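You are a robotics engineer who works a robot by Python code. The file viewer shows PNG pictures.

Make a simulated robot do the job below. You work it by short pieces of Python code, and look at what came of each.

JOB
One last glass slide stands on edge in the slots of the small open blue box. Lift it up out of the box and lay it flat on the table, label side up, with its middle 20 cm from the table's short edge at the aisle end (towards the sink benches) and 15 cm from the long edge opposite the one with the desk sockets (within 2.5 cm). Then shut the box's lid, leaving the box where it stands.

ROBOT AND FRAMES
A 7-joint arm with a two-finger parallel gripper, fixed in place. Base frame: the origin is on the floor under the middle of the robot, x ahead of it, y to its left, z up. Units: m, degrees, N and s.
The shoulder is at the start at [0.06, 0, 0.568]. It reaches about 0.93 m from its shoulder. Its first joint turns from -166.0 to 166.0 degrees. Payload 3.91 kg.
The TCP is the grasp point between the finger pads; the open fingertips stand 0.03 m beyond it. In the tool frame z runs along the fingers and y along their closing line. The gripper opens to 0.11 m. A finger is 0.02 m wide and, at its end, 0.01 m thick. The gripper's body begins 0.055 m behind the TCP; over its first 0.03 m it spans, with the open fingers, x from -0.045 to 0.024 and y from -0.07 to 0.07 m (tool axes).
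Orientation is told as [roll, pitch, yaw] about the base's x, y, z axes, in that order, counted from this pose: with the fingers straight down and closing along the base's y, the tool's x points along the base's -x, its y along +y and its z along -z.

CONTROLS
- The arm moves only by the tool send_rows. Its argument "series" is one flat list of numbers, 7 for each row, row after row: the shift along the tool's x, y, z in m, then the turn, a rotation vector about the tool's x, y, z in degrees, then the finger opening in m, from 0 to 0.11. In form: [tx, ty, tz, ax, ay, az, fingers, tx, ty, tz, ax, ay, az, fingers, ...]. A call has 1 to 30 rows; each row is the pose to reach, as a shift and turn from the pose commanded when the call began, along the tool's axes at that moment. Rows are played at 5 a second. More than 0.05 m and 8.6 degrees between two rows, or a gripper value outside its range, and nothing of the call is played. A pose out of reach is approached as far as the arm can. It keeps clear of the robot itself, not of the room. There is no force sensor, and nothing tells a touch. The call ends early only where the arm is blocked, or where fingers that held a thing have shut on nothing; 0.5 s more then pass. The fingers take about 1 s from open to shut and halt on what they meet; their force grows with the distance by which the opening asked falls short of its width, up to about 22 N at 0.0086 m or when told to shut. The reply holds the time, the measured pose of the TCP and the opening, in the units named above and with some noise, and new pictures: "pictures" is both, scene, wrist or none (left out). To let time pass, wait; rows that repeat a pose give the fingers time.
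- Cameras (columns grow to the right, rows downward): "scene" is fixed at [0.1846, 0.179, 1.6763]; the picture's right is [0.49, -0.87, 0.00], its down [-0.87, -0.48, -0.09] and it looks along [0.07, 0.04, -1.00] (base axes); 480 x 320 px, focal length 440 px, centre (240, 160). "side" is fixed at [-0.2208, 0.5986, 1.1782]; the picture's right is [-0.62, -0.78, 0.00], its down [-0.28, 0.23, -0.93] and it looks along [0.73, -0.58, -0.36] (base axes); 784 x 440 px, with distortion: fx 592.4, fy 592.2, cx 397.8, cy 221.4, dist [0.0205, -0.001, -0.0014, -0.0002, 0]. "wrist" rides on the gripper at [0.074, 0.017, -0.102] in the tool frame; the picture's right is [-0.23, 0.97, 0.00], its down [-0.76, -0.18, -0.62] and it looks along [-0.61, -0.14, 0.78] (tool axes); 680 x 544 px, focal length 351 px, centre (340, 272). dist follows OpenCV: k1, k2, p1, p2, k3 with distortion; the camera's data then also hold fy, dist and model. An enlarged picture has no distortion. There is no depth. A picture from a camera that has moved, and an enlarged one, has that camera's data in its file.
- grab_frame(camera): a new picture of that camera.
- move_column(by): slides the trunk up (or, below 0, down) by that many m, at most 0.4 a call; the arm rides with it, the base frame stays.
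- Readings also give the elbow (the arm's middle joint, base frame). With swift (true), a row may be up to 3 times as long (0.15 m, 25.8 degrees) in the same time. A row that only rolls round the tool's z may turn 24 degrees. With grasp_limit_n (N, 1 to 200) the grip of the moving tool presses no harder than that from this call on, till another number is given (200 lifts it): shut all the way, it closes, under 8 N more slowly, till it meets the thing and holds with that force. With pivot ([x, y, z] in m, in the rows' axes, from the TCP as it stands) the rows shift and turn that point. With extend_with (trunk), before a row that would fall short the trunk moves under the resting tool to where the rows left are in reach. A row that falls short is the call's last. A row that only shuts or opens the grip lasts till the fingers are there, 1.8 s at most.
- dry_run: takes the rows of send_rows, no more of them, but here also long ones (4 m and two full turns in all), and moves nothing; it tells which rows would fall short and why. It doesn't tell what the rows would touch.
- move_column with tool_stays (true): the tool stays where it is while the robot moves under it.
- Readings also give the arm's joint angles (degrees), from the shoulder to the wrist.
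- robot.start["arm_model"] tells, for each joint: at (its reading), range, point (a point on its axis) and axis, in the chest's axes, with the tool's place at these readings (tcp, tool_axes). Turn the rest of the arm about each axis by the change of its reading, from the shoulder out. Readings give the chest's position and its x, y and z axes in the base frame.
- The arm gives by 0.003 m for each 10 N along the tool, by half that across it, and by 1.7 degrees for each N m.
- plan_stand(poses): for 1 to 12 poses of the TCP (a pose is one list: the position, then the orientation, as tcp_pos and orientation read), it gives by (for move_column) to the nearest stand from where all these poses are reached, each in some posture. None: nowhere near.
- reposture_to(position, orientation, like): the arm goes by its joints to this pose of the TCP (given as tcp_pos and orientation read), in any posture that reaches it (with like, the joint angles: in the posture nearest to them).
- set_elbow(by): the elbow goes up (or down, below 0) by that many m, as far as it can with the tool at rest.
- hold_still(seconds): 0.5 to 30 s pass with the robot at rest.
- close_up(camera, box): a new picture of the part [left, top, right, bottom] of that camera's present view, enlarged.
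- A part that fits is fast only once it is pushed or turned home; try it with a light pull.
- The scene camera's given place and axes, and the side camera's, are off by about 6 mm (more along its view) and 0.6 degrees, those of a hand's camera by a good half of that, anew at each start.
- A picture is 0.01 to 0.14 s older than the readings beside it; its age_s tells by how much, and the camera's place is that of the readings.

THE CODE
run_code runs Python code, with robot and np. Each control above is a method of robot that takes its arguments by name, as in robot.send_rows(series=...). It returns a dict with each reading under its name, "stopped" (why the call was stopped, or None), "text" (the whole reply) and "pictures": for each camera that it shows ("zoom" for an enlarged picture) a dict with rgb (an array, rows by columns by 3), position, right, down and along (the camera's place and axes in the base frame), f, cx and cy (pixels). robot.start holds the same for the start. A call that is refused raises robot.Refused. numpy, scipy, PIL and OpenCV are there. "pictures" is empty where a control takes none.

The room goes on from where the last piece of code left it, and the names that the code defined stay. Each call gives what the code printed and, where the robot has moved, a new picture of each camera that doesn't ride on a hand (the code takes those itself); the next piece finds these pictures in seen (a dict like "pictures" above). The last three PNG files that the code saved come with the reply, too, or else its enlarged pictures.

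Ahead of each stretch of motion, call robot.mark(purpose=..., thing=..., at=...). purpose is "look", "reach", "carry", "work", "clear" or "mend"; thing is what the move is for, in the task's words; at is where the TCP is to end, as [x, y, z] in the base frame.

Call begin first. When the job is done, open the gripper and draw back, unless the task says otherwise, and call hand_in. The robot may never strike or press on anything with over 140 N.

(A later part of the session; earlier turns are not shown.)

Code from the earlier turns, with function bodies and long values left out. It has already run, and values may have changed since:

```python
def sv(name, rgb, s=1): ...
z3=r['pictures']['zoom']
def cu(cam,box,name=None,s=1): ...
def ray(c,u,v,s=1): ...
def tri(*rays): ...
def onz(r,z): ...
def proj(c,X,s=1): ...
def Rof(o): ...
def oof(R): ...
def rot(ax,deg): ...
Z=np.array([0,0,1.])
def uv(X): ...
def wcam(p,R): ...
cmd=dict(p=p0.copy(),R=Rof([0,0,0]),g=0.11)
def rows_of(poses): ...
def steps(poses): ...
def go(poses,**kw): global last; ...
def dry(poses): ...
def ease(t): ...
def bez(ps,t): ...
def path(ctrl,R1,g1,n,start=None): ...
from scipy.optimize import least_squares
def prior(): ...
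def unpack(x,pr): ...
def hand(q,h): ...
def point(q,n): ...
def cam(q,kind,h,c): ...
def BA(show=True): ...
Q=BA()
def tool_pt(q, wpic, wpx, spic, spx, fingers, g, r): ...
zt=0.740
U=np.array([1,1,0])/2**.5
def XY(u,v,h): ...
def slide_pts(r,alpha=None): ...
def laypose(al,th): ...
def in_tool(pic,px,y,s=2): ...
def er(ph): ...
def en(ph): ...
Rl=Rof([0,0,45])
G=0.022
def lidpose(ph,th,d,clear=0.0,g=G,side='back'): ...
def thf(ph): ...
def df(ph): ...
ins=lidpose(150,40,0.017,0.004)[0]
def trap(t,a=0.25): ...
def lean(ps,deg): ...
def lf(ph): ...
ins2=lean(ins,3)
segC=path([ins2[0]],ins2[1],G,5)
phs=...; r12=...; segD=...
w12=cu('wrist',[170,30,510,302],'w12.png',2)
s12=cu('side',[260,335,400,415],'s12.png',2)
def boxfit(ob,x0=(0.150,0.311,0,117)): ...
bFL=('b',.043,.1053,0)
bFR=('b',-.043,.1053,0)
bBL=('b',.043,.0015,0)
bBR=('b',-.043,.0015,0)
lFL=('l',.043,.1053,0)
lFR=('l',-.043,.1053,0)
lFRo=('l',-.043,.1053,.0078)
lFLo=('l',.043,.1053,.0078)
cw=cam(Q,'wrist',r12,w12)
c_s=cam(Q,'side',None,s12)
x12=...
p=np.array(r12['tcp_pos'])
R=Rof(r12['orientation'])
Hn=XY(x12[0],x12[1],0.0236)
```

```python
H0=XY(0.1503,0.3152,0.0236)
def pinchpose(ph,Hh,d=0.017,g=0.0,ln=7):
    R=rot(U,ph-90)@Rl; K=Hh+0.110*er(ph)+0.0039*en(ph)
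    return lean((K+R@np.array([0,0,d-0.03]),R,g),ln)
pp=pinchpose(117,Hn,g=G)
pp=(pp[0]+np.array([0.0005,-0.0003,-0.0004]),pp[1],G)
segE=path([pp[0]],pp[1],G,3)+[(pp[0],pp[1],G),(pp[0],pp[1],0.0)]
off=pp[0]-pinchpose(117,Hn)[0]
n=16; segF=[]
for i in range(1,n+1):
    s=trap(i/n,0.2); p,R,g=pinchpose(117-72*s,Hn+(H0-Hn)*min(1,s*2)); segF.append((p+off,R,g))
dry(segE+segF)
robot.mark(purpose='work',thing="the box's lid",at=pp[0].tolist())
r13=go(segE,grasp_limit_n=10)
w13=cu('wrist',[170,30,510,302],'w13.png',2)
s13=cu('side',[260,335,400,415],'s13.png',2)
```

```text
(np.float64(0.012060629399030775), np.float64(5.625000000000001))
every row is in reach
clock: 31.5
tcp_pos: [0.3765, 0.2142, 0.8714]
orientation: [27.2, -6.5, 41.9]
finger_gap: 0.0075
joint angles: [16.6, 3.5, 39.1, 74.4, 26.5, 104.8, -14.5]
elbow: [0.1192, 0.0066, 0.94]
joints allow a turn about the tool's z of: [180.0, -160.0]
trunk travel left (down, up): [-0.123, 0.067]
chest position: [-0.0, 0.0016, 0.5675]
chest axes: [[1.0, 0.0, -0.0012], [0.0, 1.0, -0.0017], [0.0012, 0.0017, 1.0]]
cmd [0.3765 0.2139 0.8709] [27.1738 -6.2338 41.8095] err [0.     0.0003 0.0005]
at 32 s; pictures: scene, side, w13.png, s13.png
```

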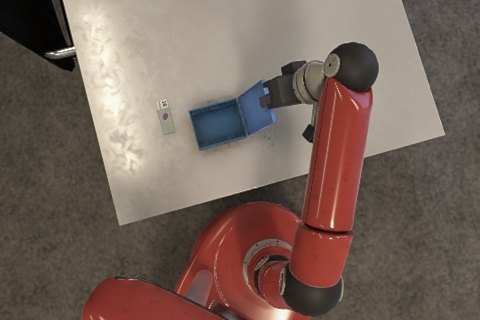

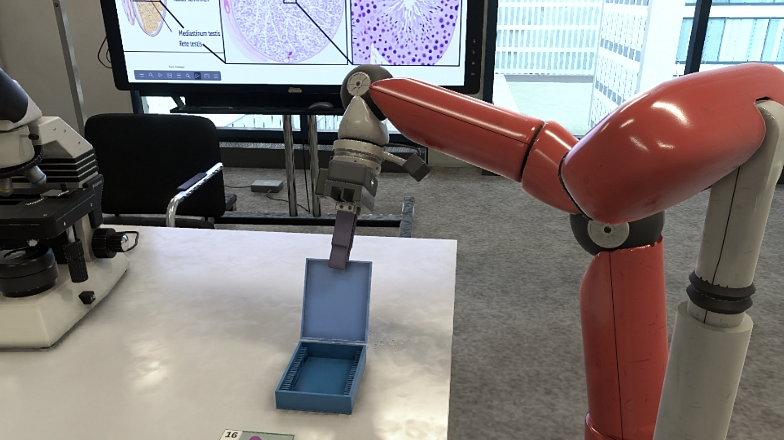

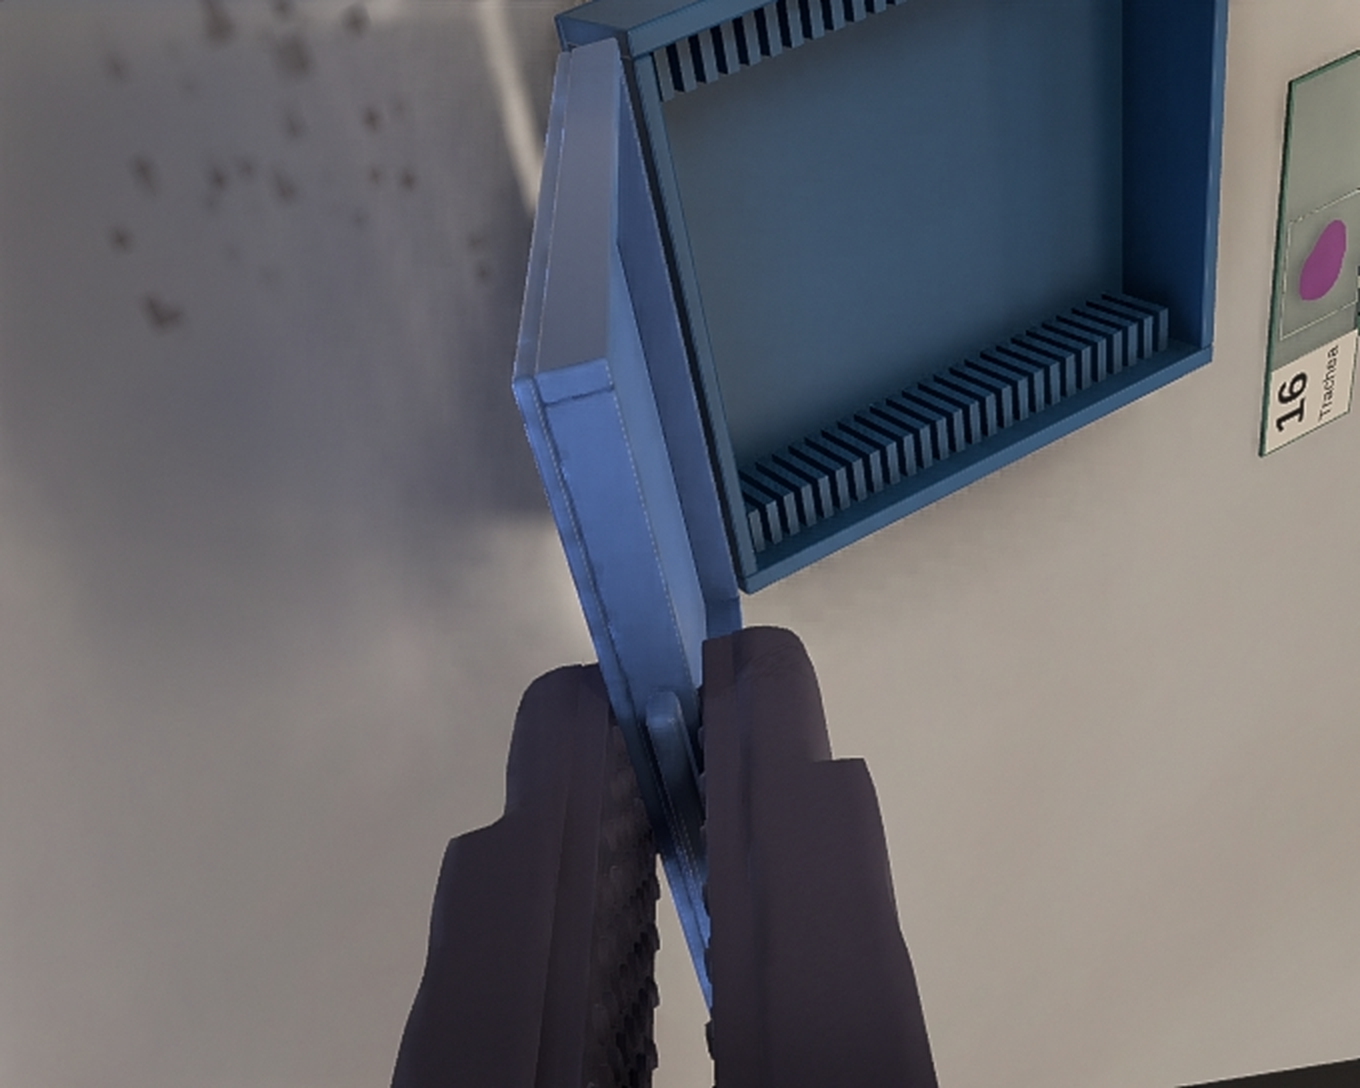

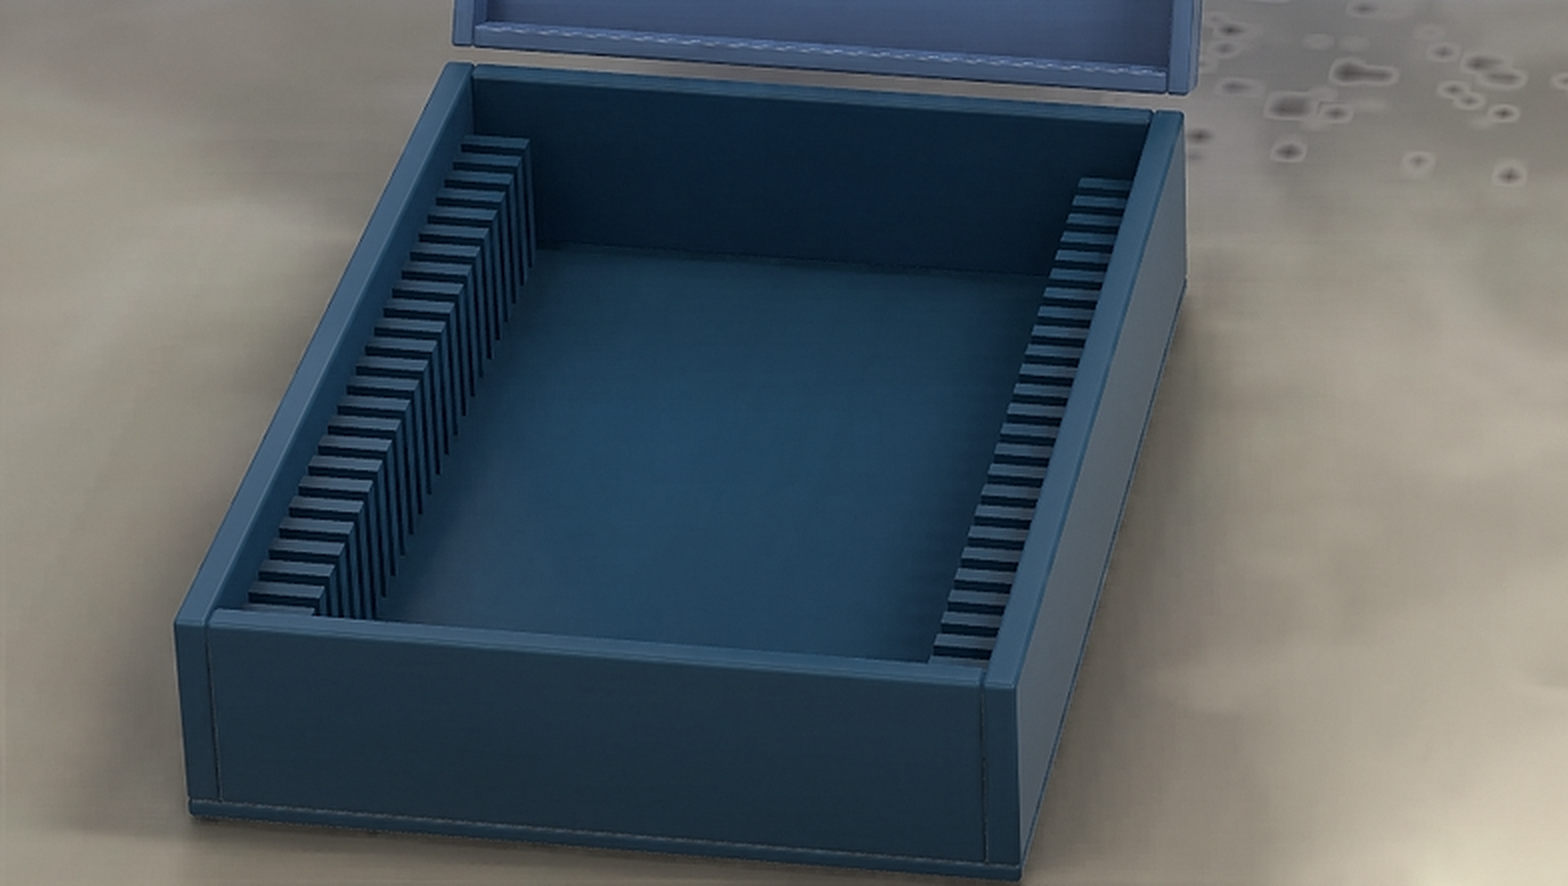

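```python
robot.mark(purpose='work',thing="the box's lid",at=segF[-1][0].tolist())
r14=go(segF)
w14=cu('wrist',[130,0,470,272],'w14.png',2)
s14=cu('side',[260,335,400,415],'s14.png',2)
```

```text
clock: 35.2
tcp_pos: [0.2779, 0.3126, 0.8533]
orientation: [-45.5, -4.9, 49.9]
finger_gap: 0.0075
joint angles: [-19.3, 8.3, 64.9, 82.4, -50.5, 113.0, 25.0]
elbow: [0.1139, 0.0575, 0.9337]
joints allow a turn about the tool's z of: [150.0, -200.0]
trunk travel left (down, up): [-0.123, 0.067]
chest position: [0.0008, 0.0014, 0.5681]
chest axes: [[1.0, 0.0, -0.0004], [0.0, 1.0, -0.0028], [0.0004, 0.0028, 1.0]]
cmd [0.2786 0.312  0.8528] [-45.2143  -4.9436  49.9621] err [-0.0007  0.0006  0.0005]
at 35 s; pictures: scene, side, w14.png, s14.png
```

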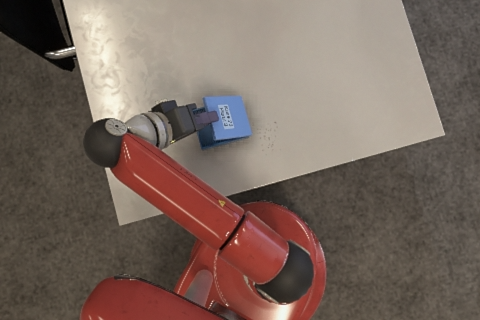

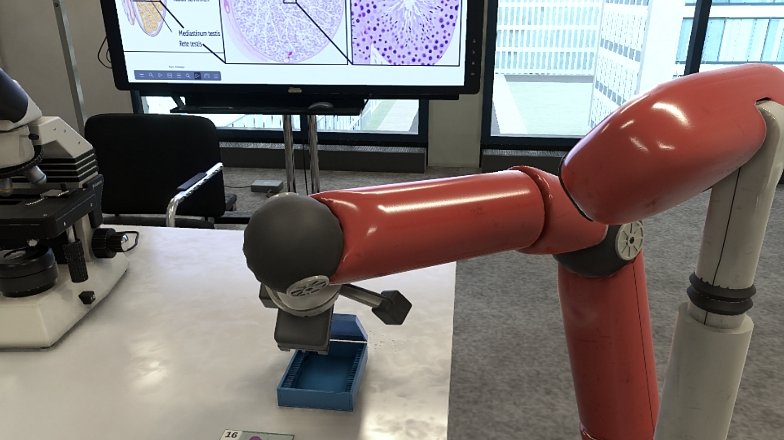

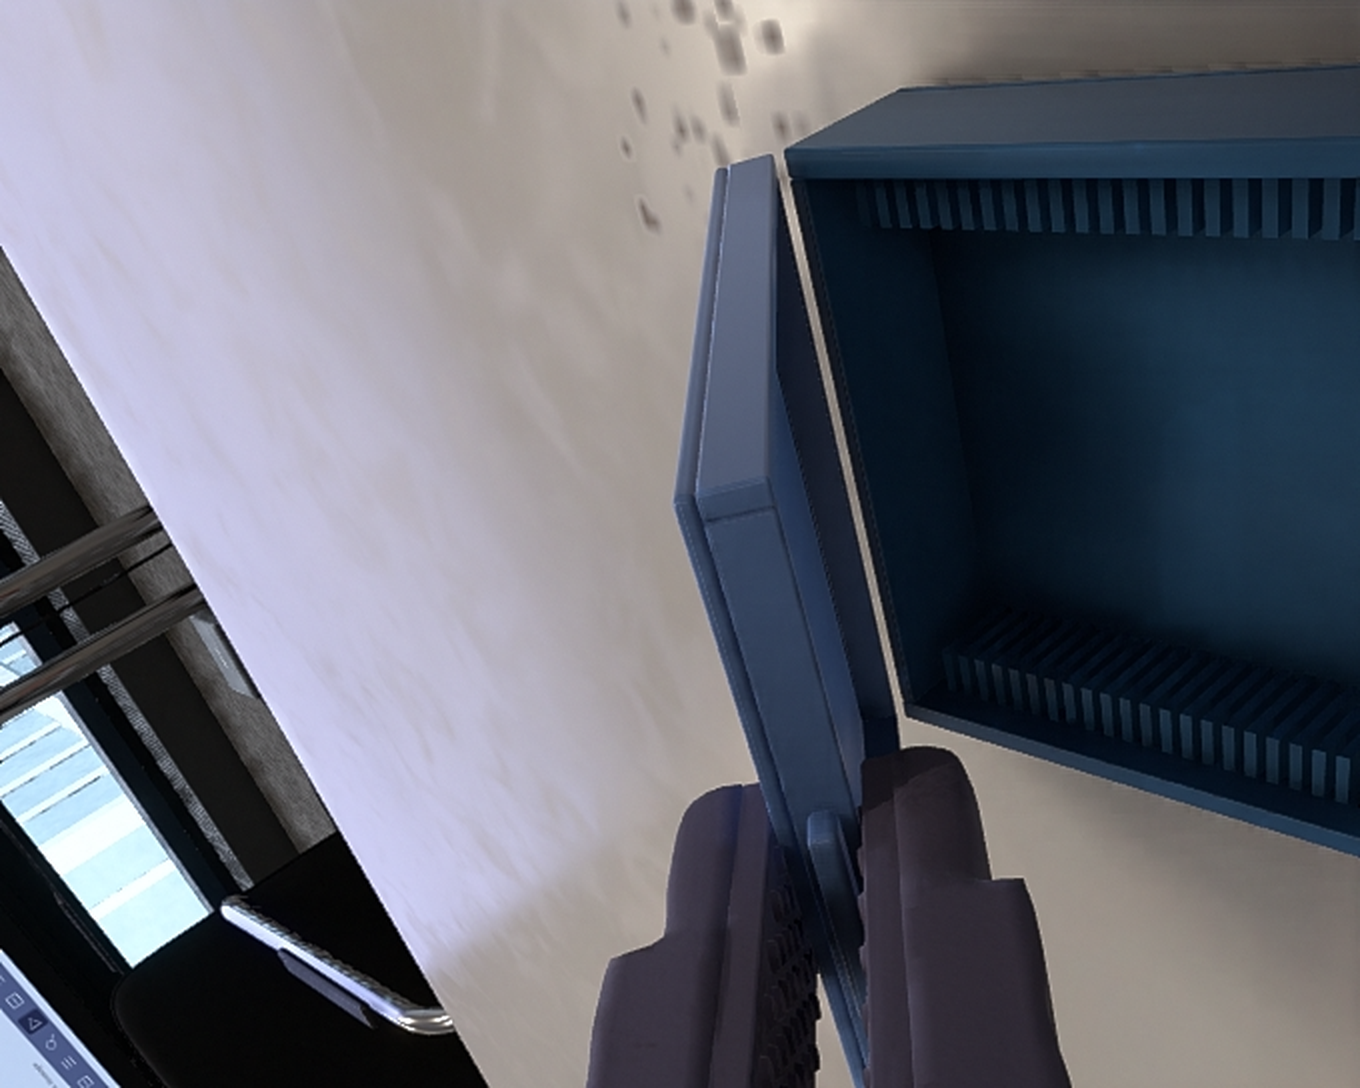

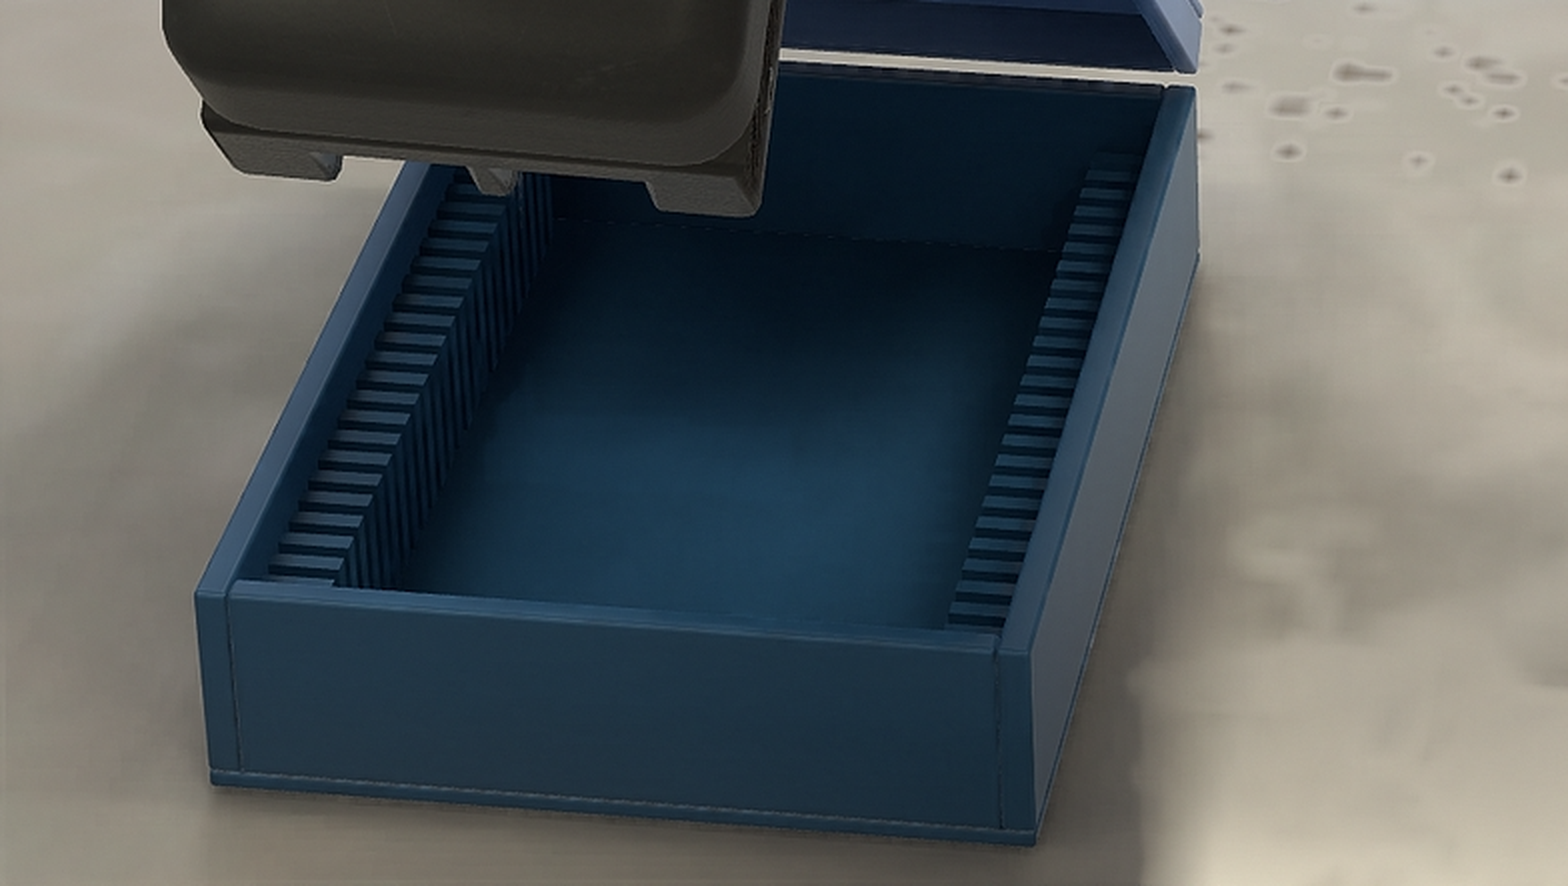

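```python
robot.mark(purpose='work',thing="the box's lid",at=cmd['p'].tolist())
r15=go([(cmd['p'],cmd['R'],0.028)])
w15=cu('wrist',[170,0,510,272],'w15.png',2)
```

```text
clock: 35.7
tcp_pos: [0.2771, 0.3116, 0.8529]
orientation: [-45.3, -4.8, 49.9]
finger_gap: 0.0277
joint angles: [-19.0, 7.9, 64.9, 82.8, -50.0, 112.5, 24.9]
elbow: [0.1119, 0.0555, 0.9386]
joints allow a turn about the tool's z of: [150.0, -200.0]
trunk travel left (down, up): [-0.123, 0.067]
chest position: [0.0008, 0.0014, 0.5681]
chest axes: [[1.0, 0.0, -0.0003], [0.0, 1.0, -0.0027], [0.0003, 0.0027, 1.0]]
cmd [0.2786 0.312  0.8528] [-45.2143  -4.9436  49.9621] err [-0.0015 -0.0004  0.0001]
at 36 s; pictures: scene, side, w15.png
```

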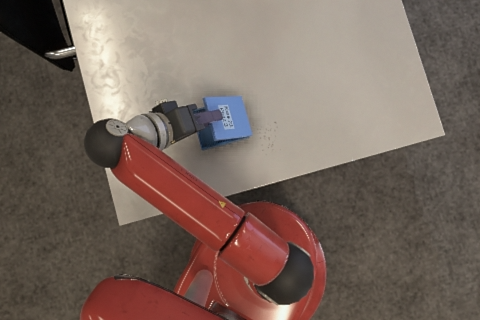

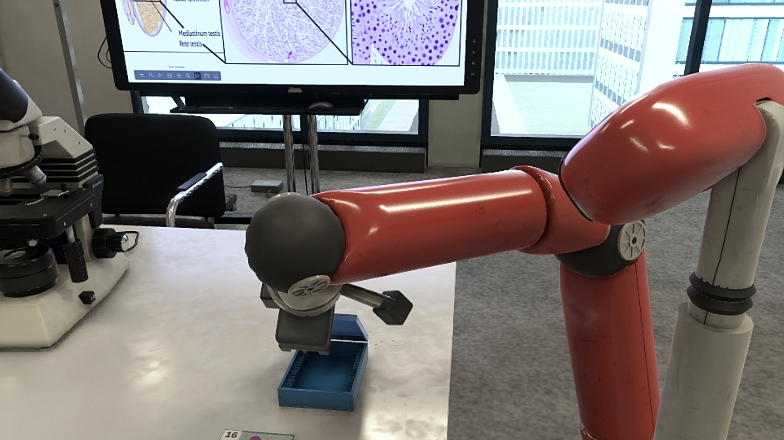

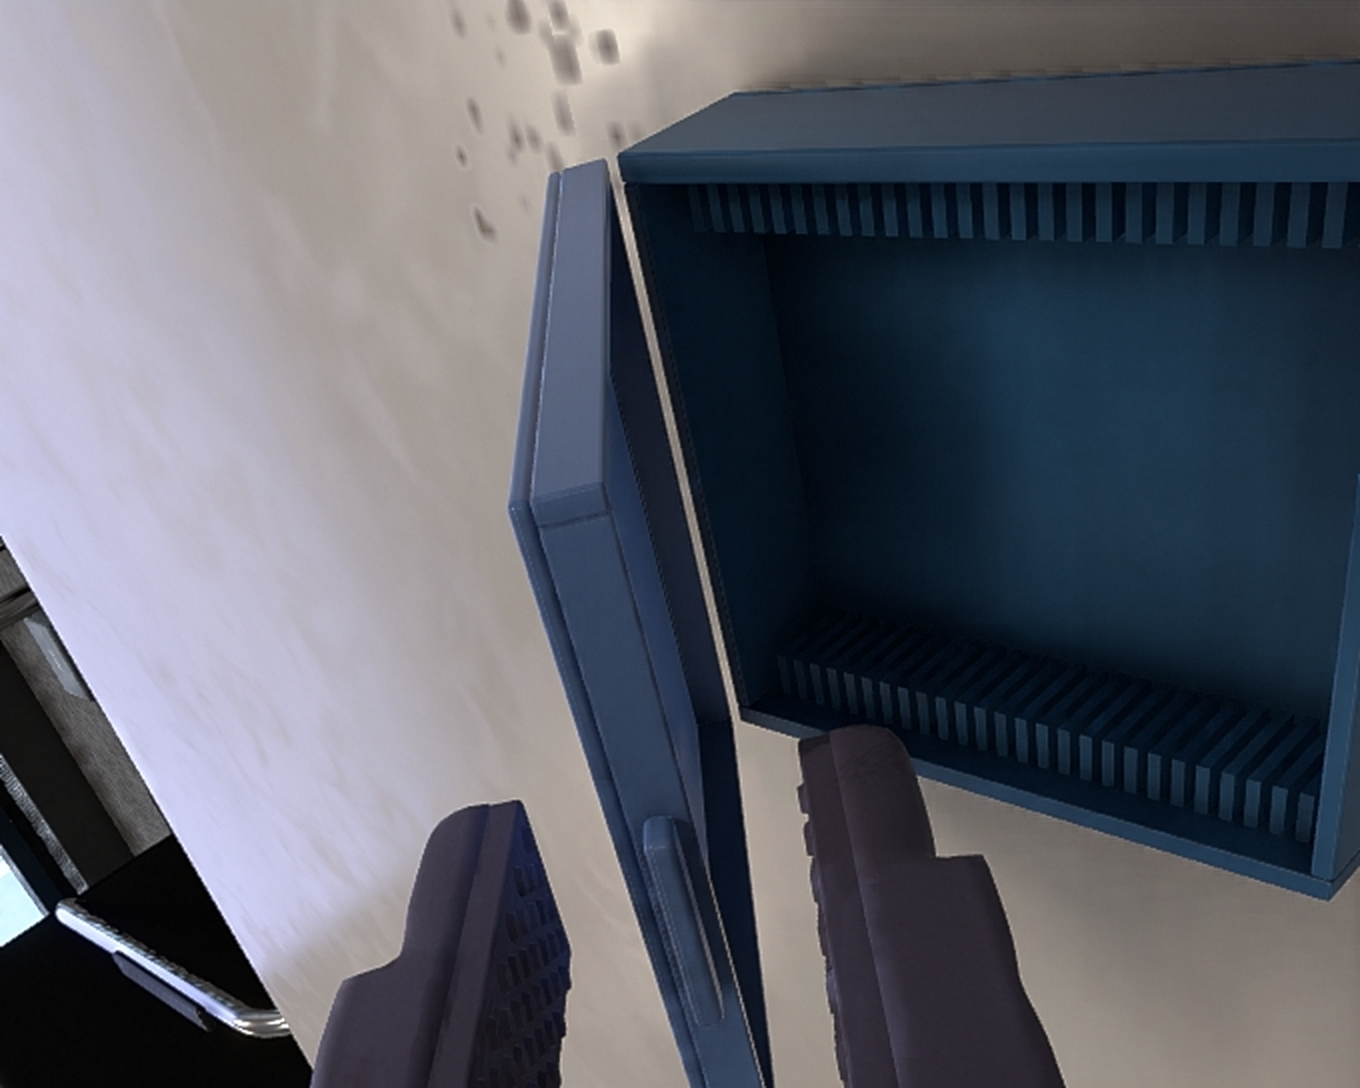

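```python
g=0.028
def pushpose(ph,th,ln,rc=0.096):
    R=rot(U,th)@Rl@rot([0,1,0],-ln); Cc=H0+rc*er(ph)+0.0078*en(ph)
    return (Cc-R@np.array([0,-g/2,0.03]),R,g)
n=15; segG=[]
for i in range(1,n+1):
    s=ease(i/n); segG.append(pushpose(50.5-51.2*s,-45+20*trap(i/(n-3)),7*(1-trap(i/7))))
print(uv(cmd['p']),[uv(p) for p,R,_ in segG[:3]],steps(segG))
t=robot.dry_run(series=rows_of(segG))['text']; print(t)
if t.startswith('every'):
    robot.mark(purpose='work',thing="the box's lid",at=segG[-1][0].tolist())
    r16=go(segG)
    w16=cu('wrist',[90,0,430,272],'w16.png',2)
    s16=cu('side',[260,335,400,415],'s16.png',2)
```

```text
[0.1478 0.2317 0.1128] [array([0.1468, 0.2285, 0.1135]), array([0.1474, 0.2264, 0.1125]), array([0.1481, 0.2233, 0.1107])] (np.float64(0.007712710677132631), np.float64(2.5914911765804494))
every row is in reach
clock: 38.8
tcp_pos: [0.2531, 0.3388, 0.794]
orientation: [-25.2, -0.2, 45.0]
finger_gap: 0.0275
joint angles: [-29.8, 7.9, 48.1, 83.4, -27.5, 104.2, 29.6]
elbow: [0.112, 0.0637, 0.936]
joints allow a turn about the tool's z of: [140.0, -210.0]
trunk travel left (down, up): [-0.123, 0.067]
chest position: [0.0008, 0.0014, 0.5676]
chest axes: [[1.0, 0.0, -0.0004], [0.0, 1.0, -0.0028], [0.0004, 0.0028, 1.0]]
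cmd [0.2536 0.3406 0.7915] [-25.   0.  45.] err [-0.0005 -0.0018  0.0025]
at 39 s; pictures: scene, side, w16.png, s16.png
```

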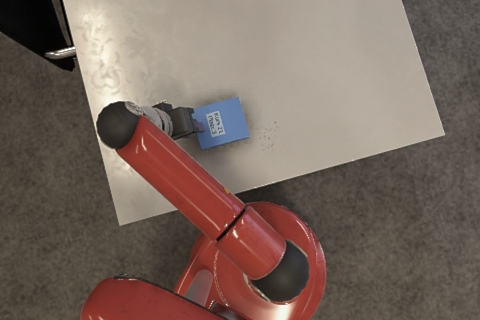

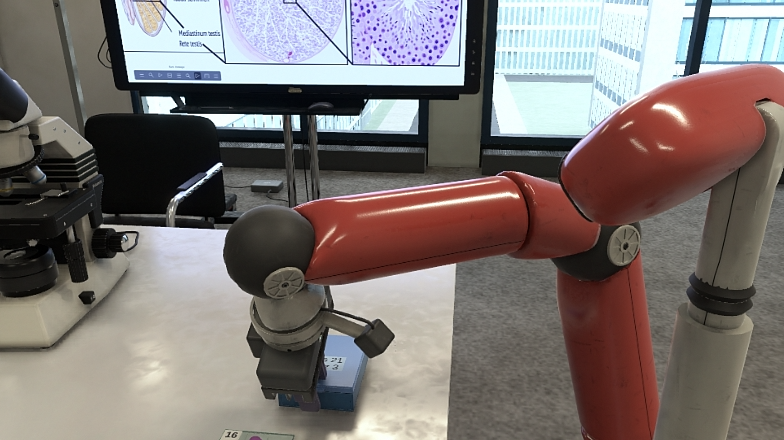

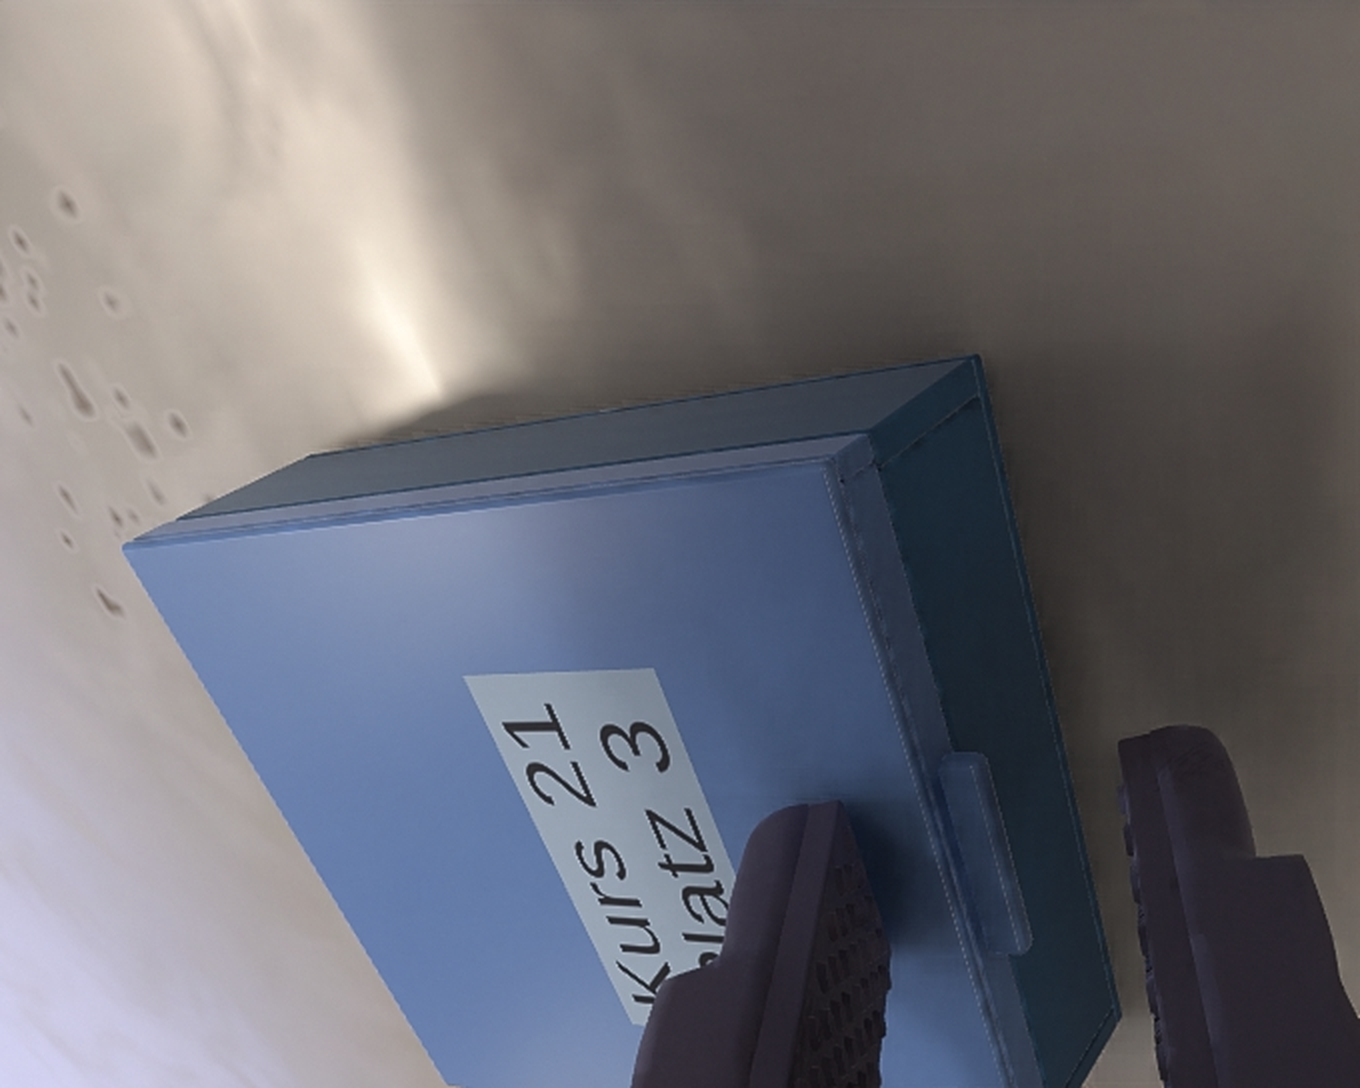

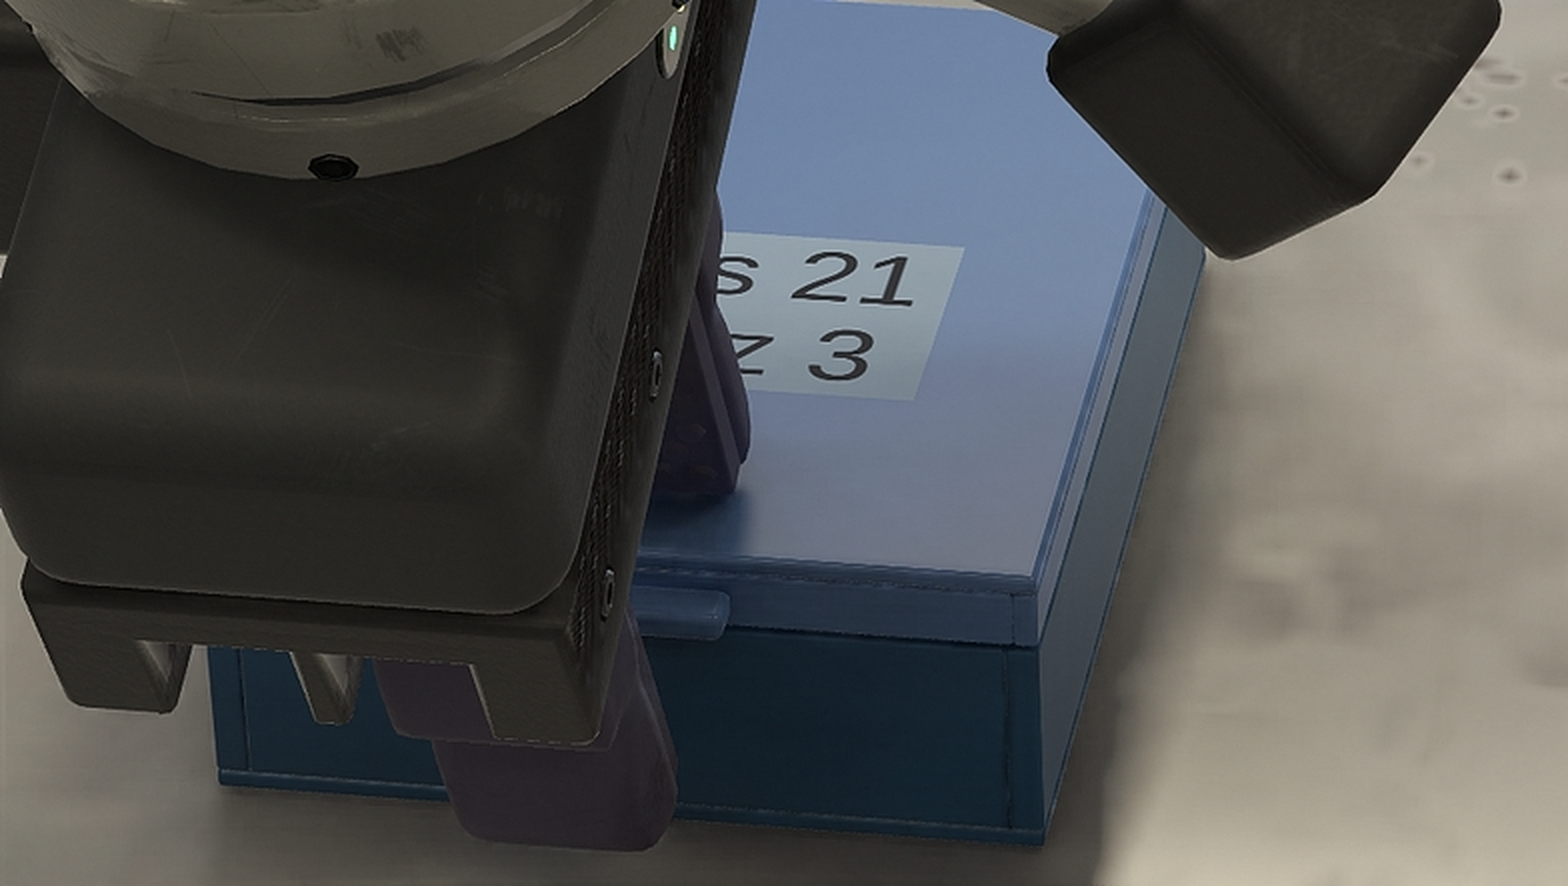

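```python
pe=XY(0.15,0.195,0.125); Re=rot(U,-8)@Rl
segH=path([cmd['p']-cmd['R'][:,2]*0.03,pe],Re,0.11,8)
segH=[(p,R,0.028 if i<3 else 0.11) for i,(p,R,_) in enumerate(segH)]
t=robot.dry_run(series=rows_of(segH))['text']; print(t)
if t.startswith('every'):
    robot.mark(purpose='clear',thing="the box's lid",at=pe.tolist())
    r17=go(segH,grasp_limit_n=200)
    w17=cu('wrist',[130,0,530,320],'w17.png',2)
    s17=cu('side',[200,322,410,440],'s17.png',2)
```

```text
every row is in reach
clock: 40.9
tcp_pos: [0.2529, 0.3394, 0.865]
orientation: [-8.0, 0.3, 45.0]
finger_gap: 0.1096
joint angles: [-25.1, 8.0, 46.8, 67.9, -13.7, 109.9, 22.4]
elbow: [0.1178, 0.0606, 0.9327]
joints allow a turn about the tool's z of: [150.0, -210.0]
trunk travel left (down, up): [-0.123, 0.067]
chest position: [0.0009, 0.0013, 0.5676]
chest axes: [[1.0, 0.0, -0.0006], [0.0, 1.0, -0.0027], [0.0006, 0.0027, 1.0]]
cmd [0.2543 0.3395 0.865 ] [-8.  0. 45.] err [-0.0014 -0.0001  0.    ]
at 41 s; pictures: scene, side, w17.png, s17.png
```

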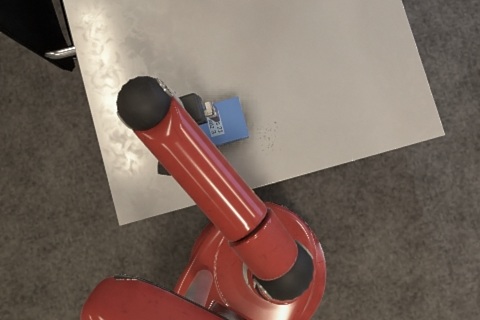

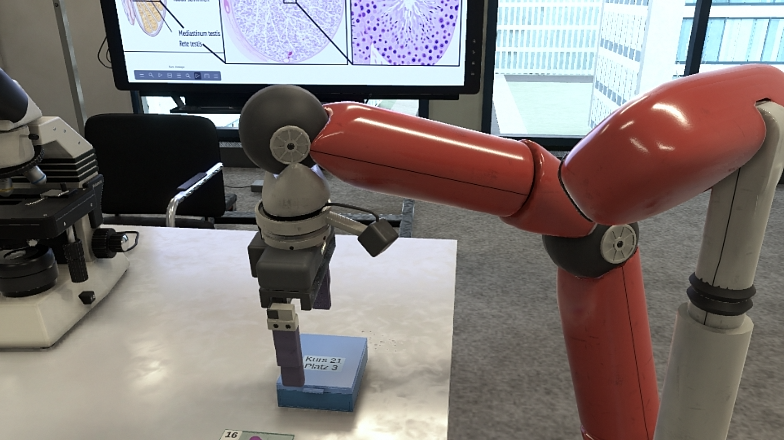

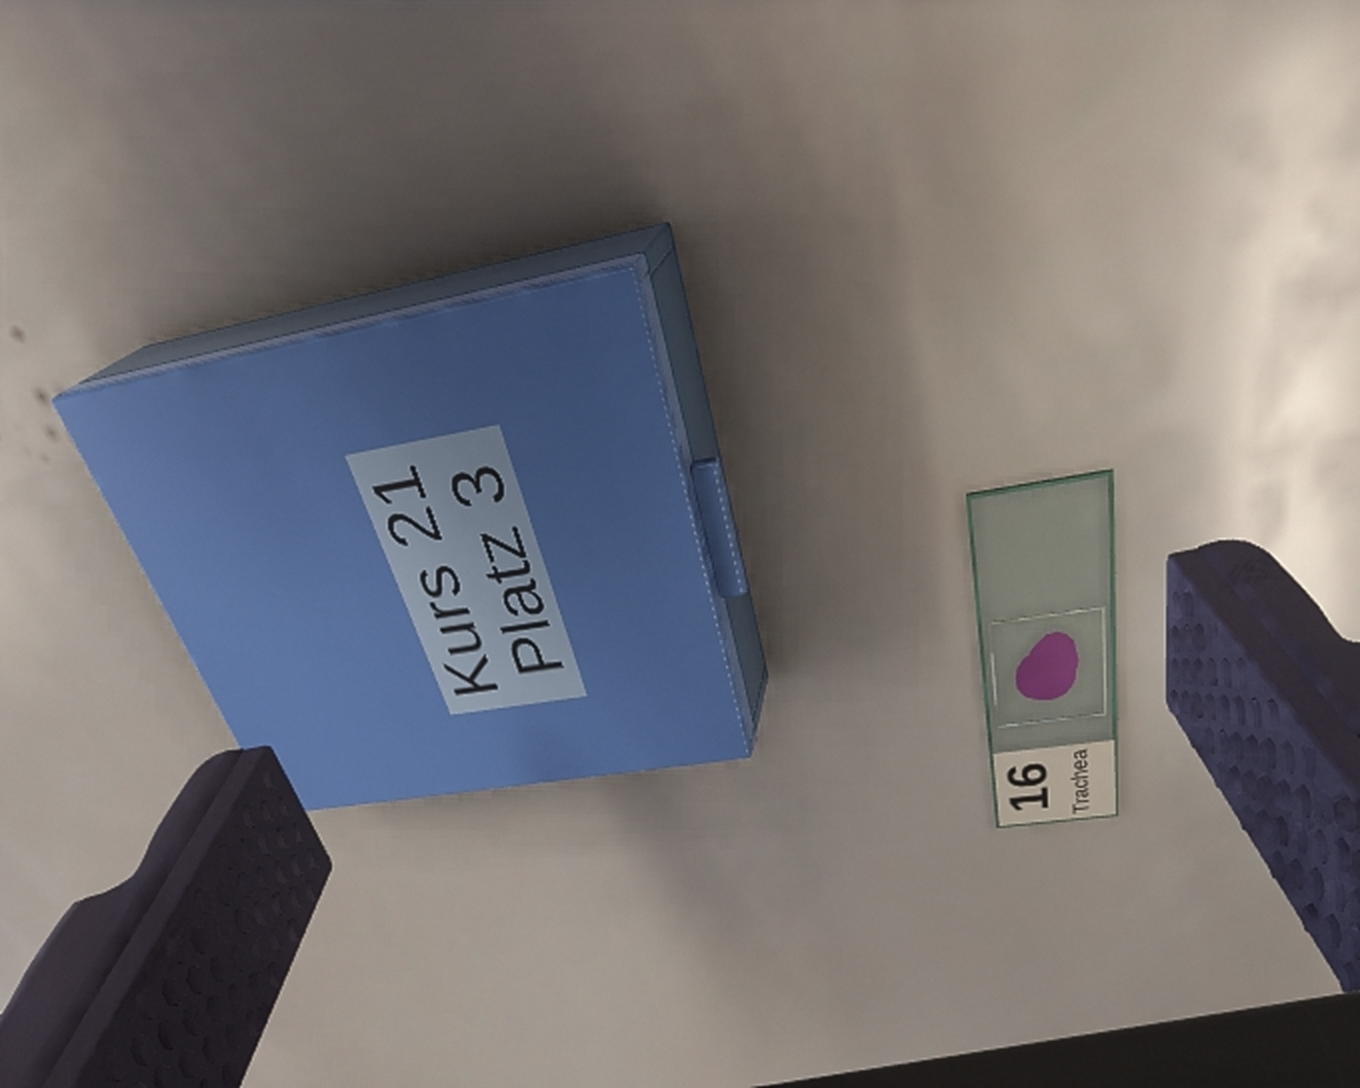

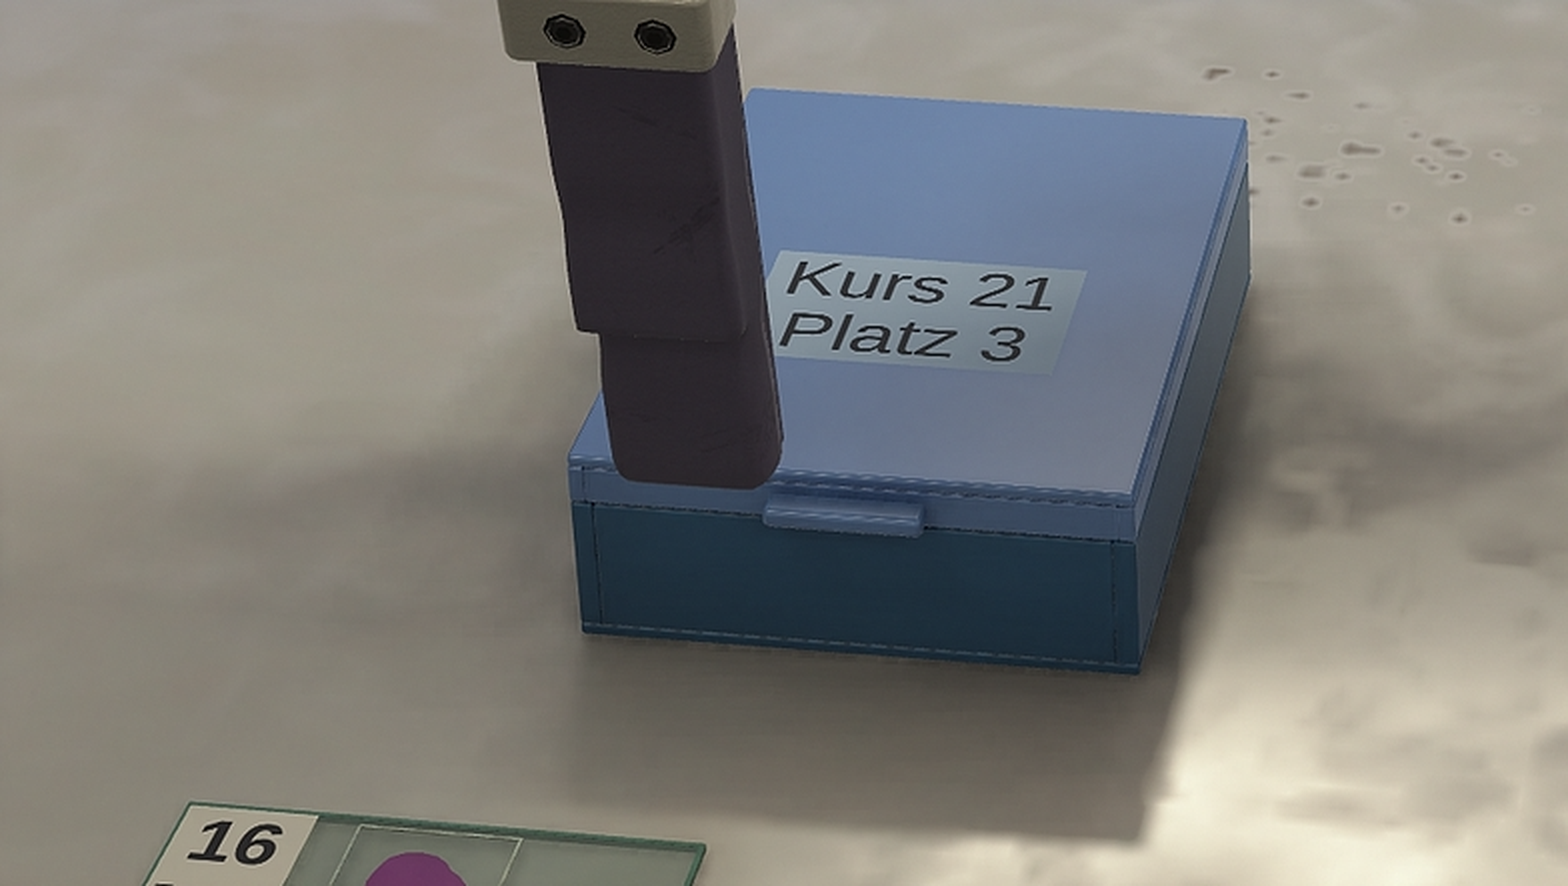

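```python
cw=cam(Q,'wrist',r17,w17)
c_=np.array([uv(onz(ray(cw,*px,2),zt+0.001)) for px in [(966,493),(1113,470),(1118,816),(997,828)]]); print('slide middle',c_.mean(0))
print('box corner now',uv(onz(ray(cam(Q,'side',None,s17),1140,674,2),zt)),'at start',uv(onz(ray(cam(Q,'side',None,z3),982,843,2),zt)))
```

```text
slide middle [0.1985 0.1531 0.001 ]
box corner now [0.1076 0.2094 0.    ] at start [0.1077 0.2106 0.    ]
at 41 s; pictures: none, as the robot has not moved
```

Request:
hand_in()

```text
Handed in.
```

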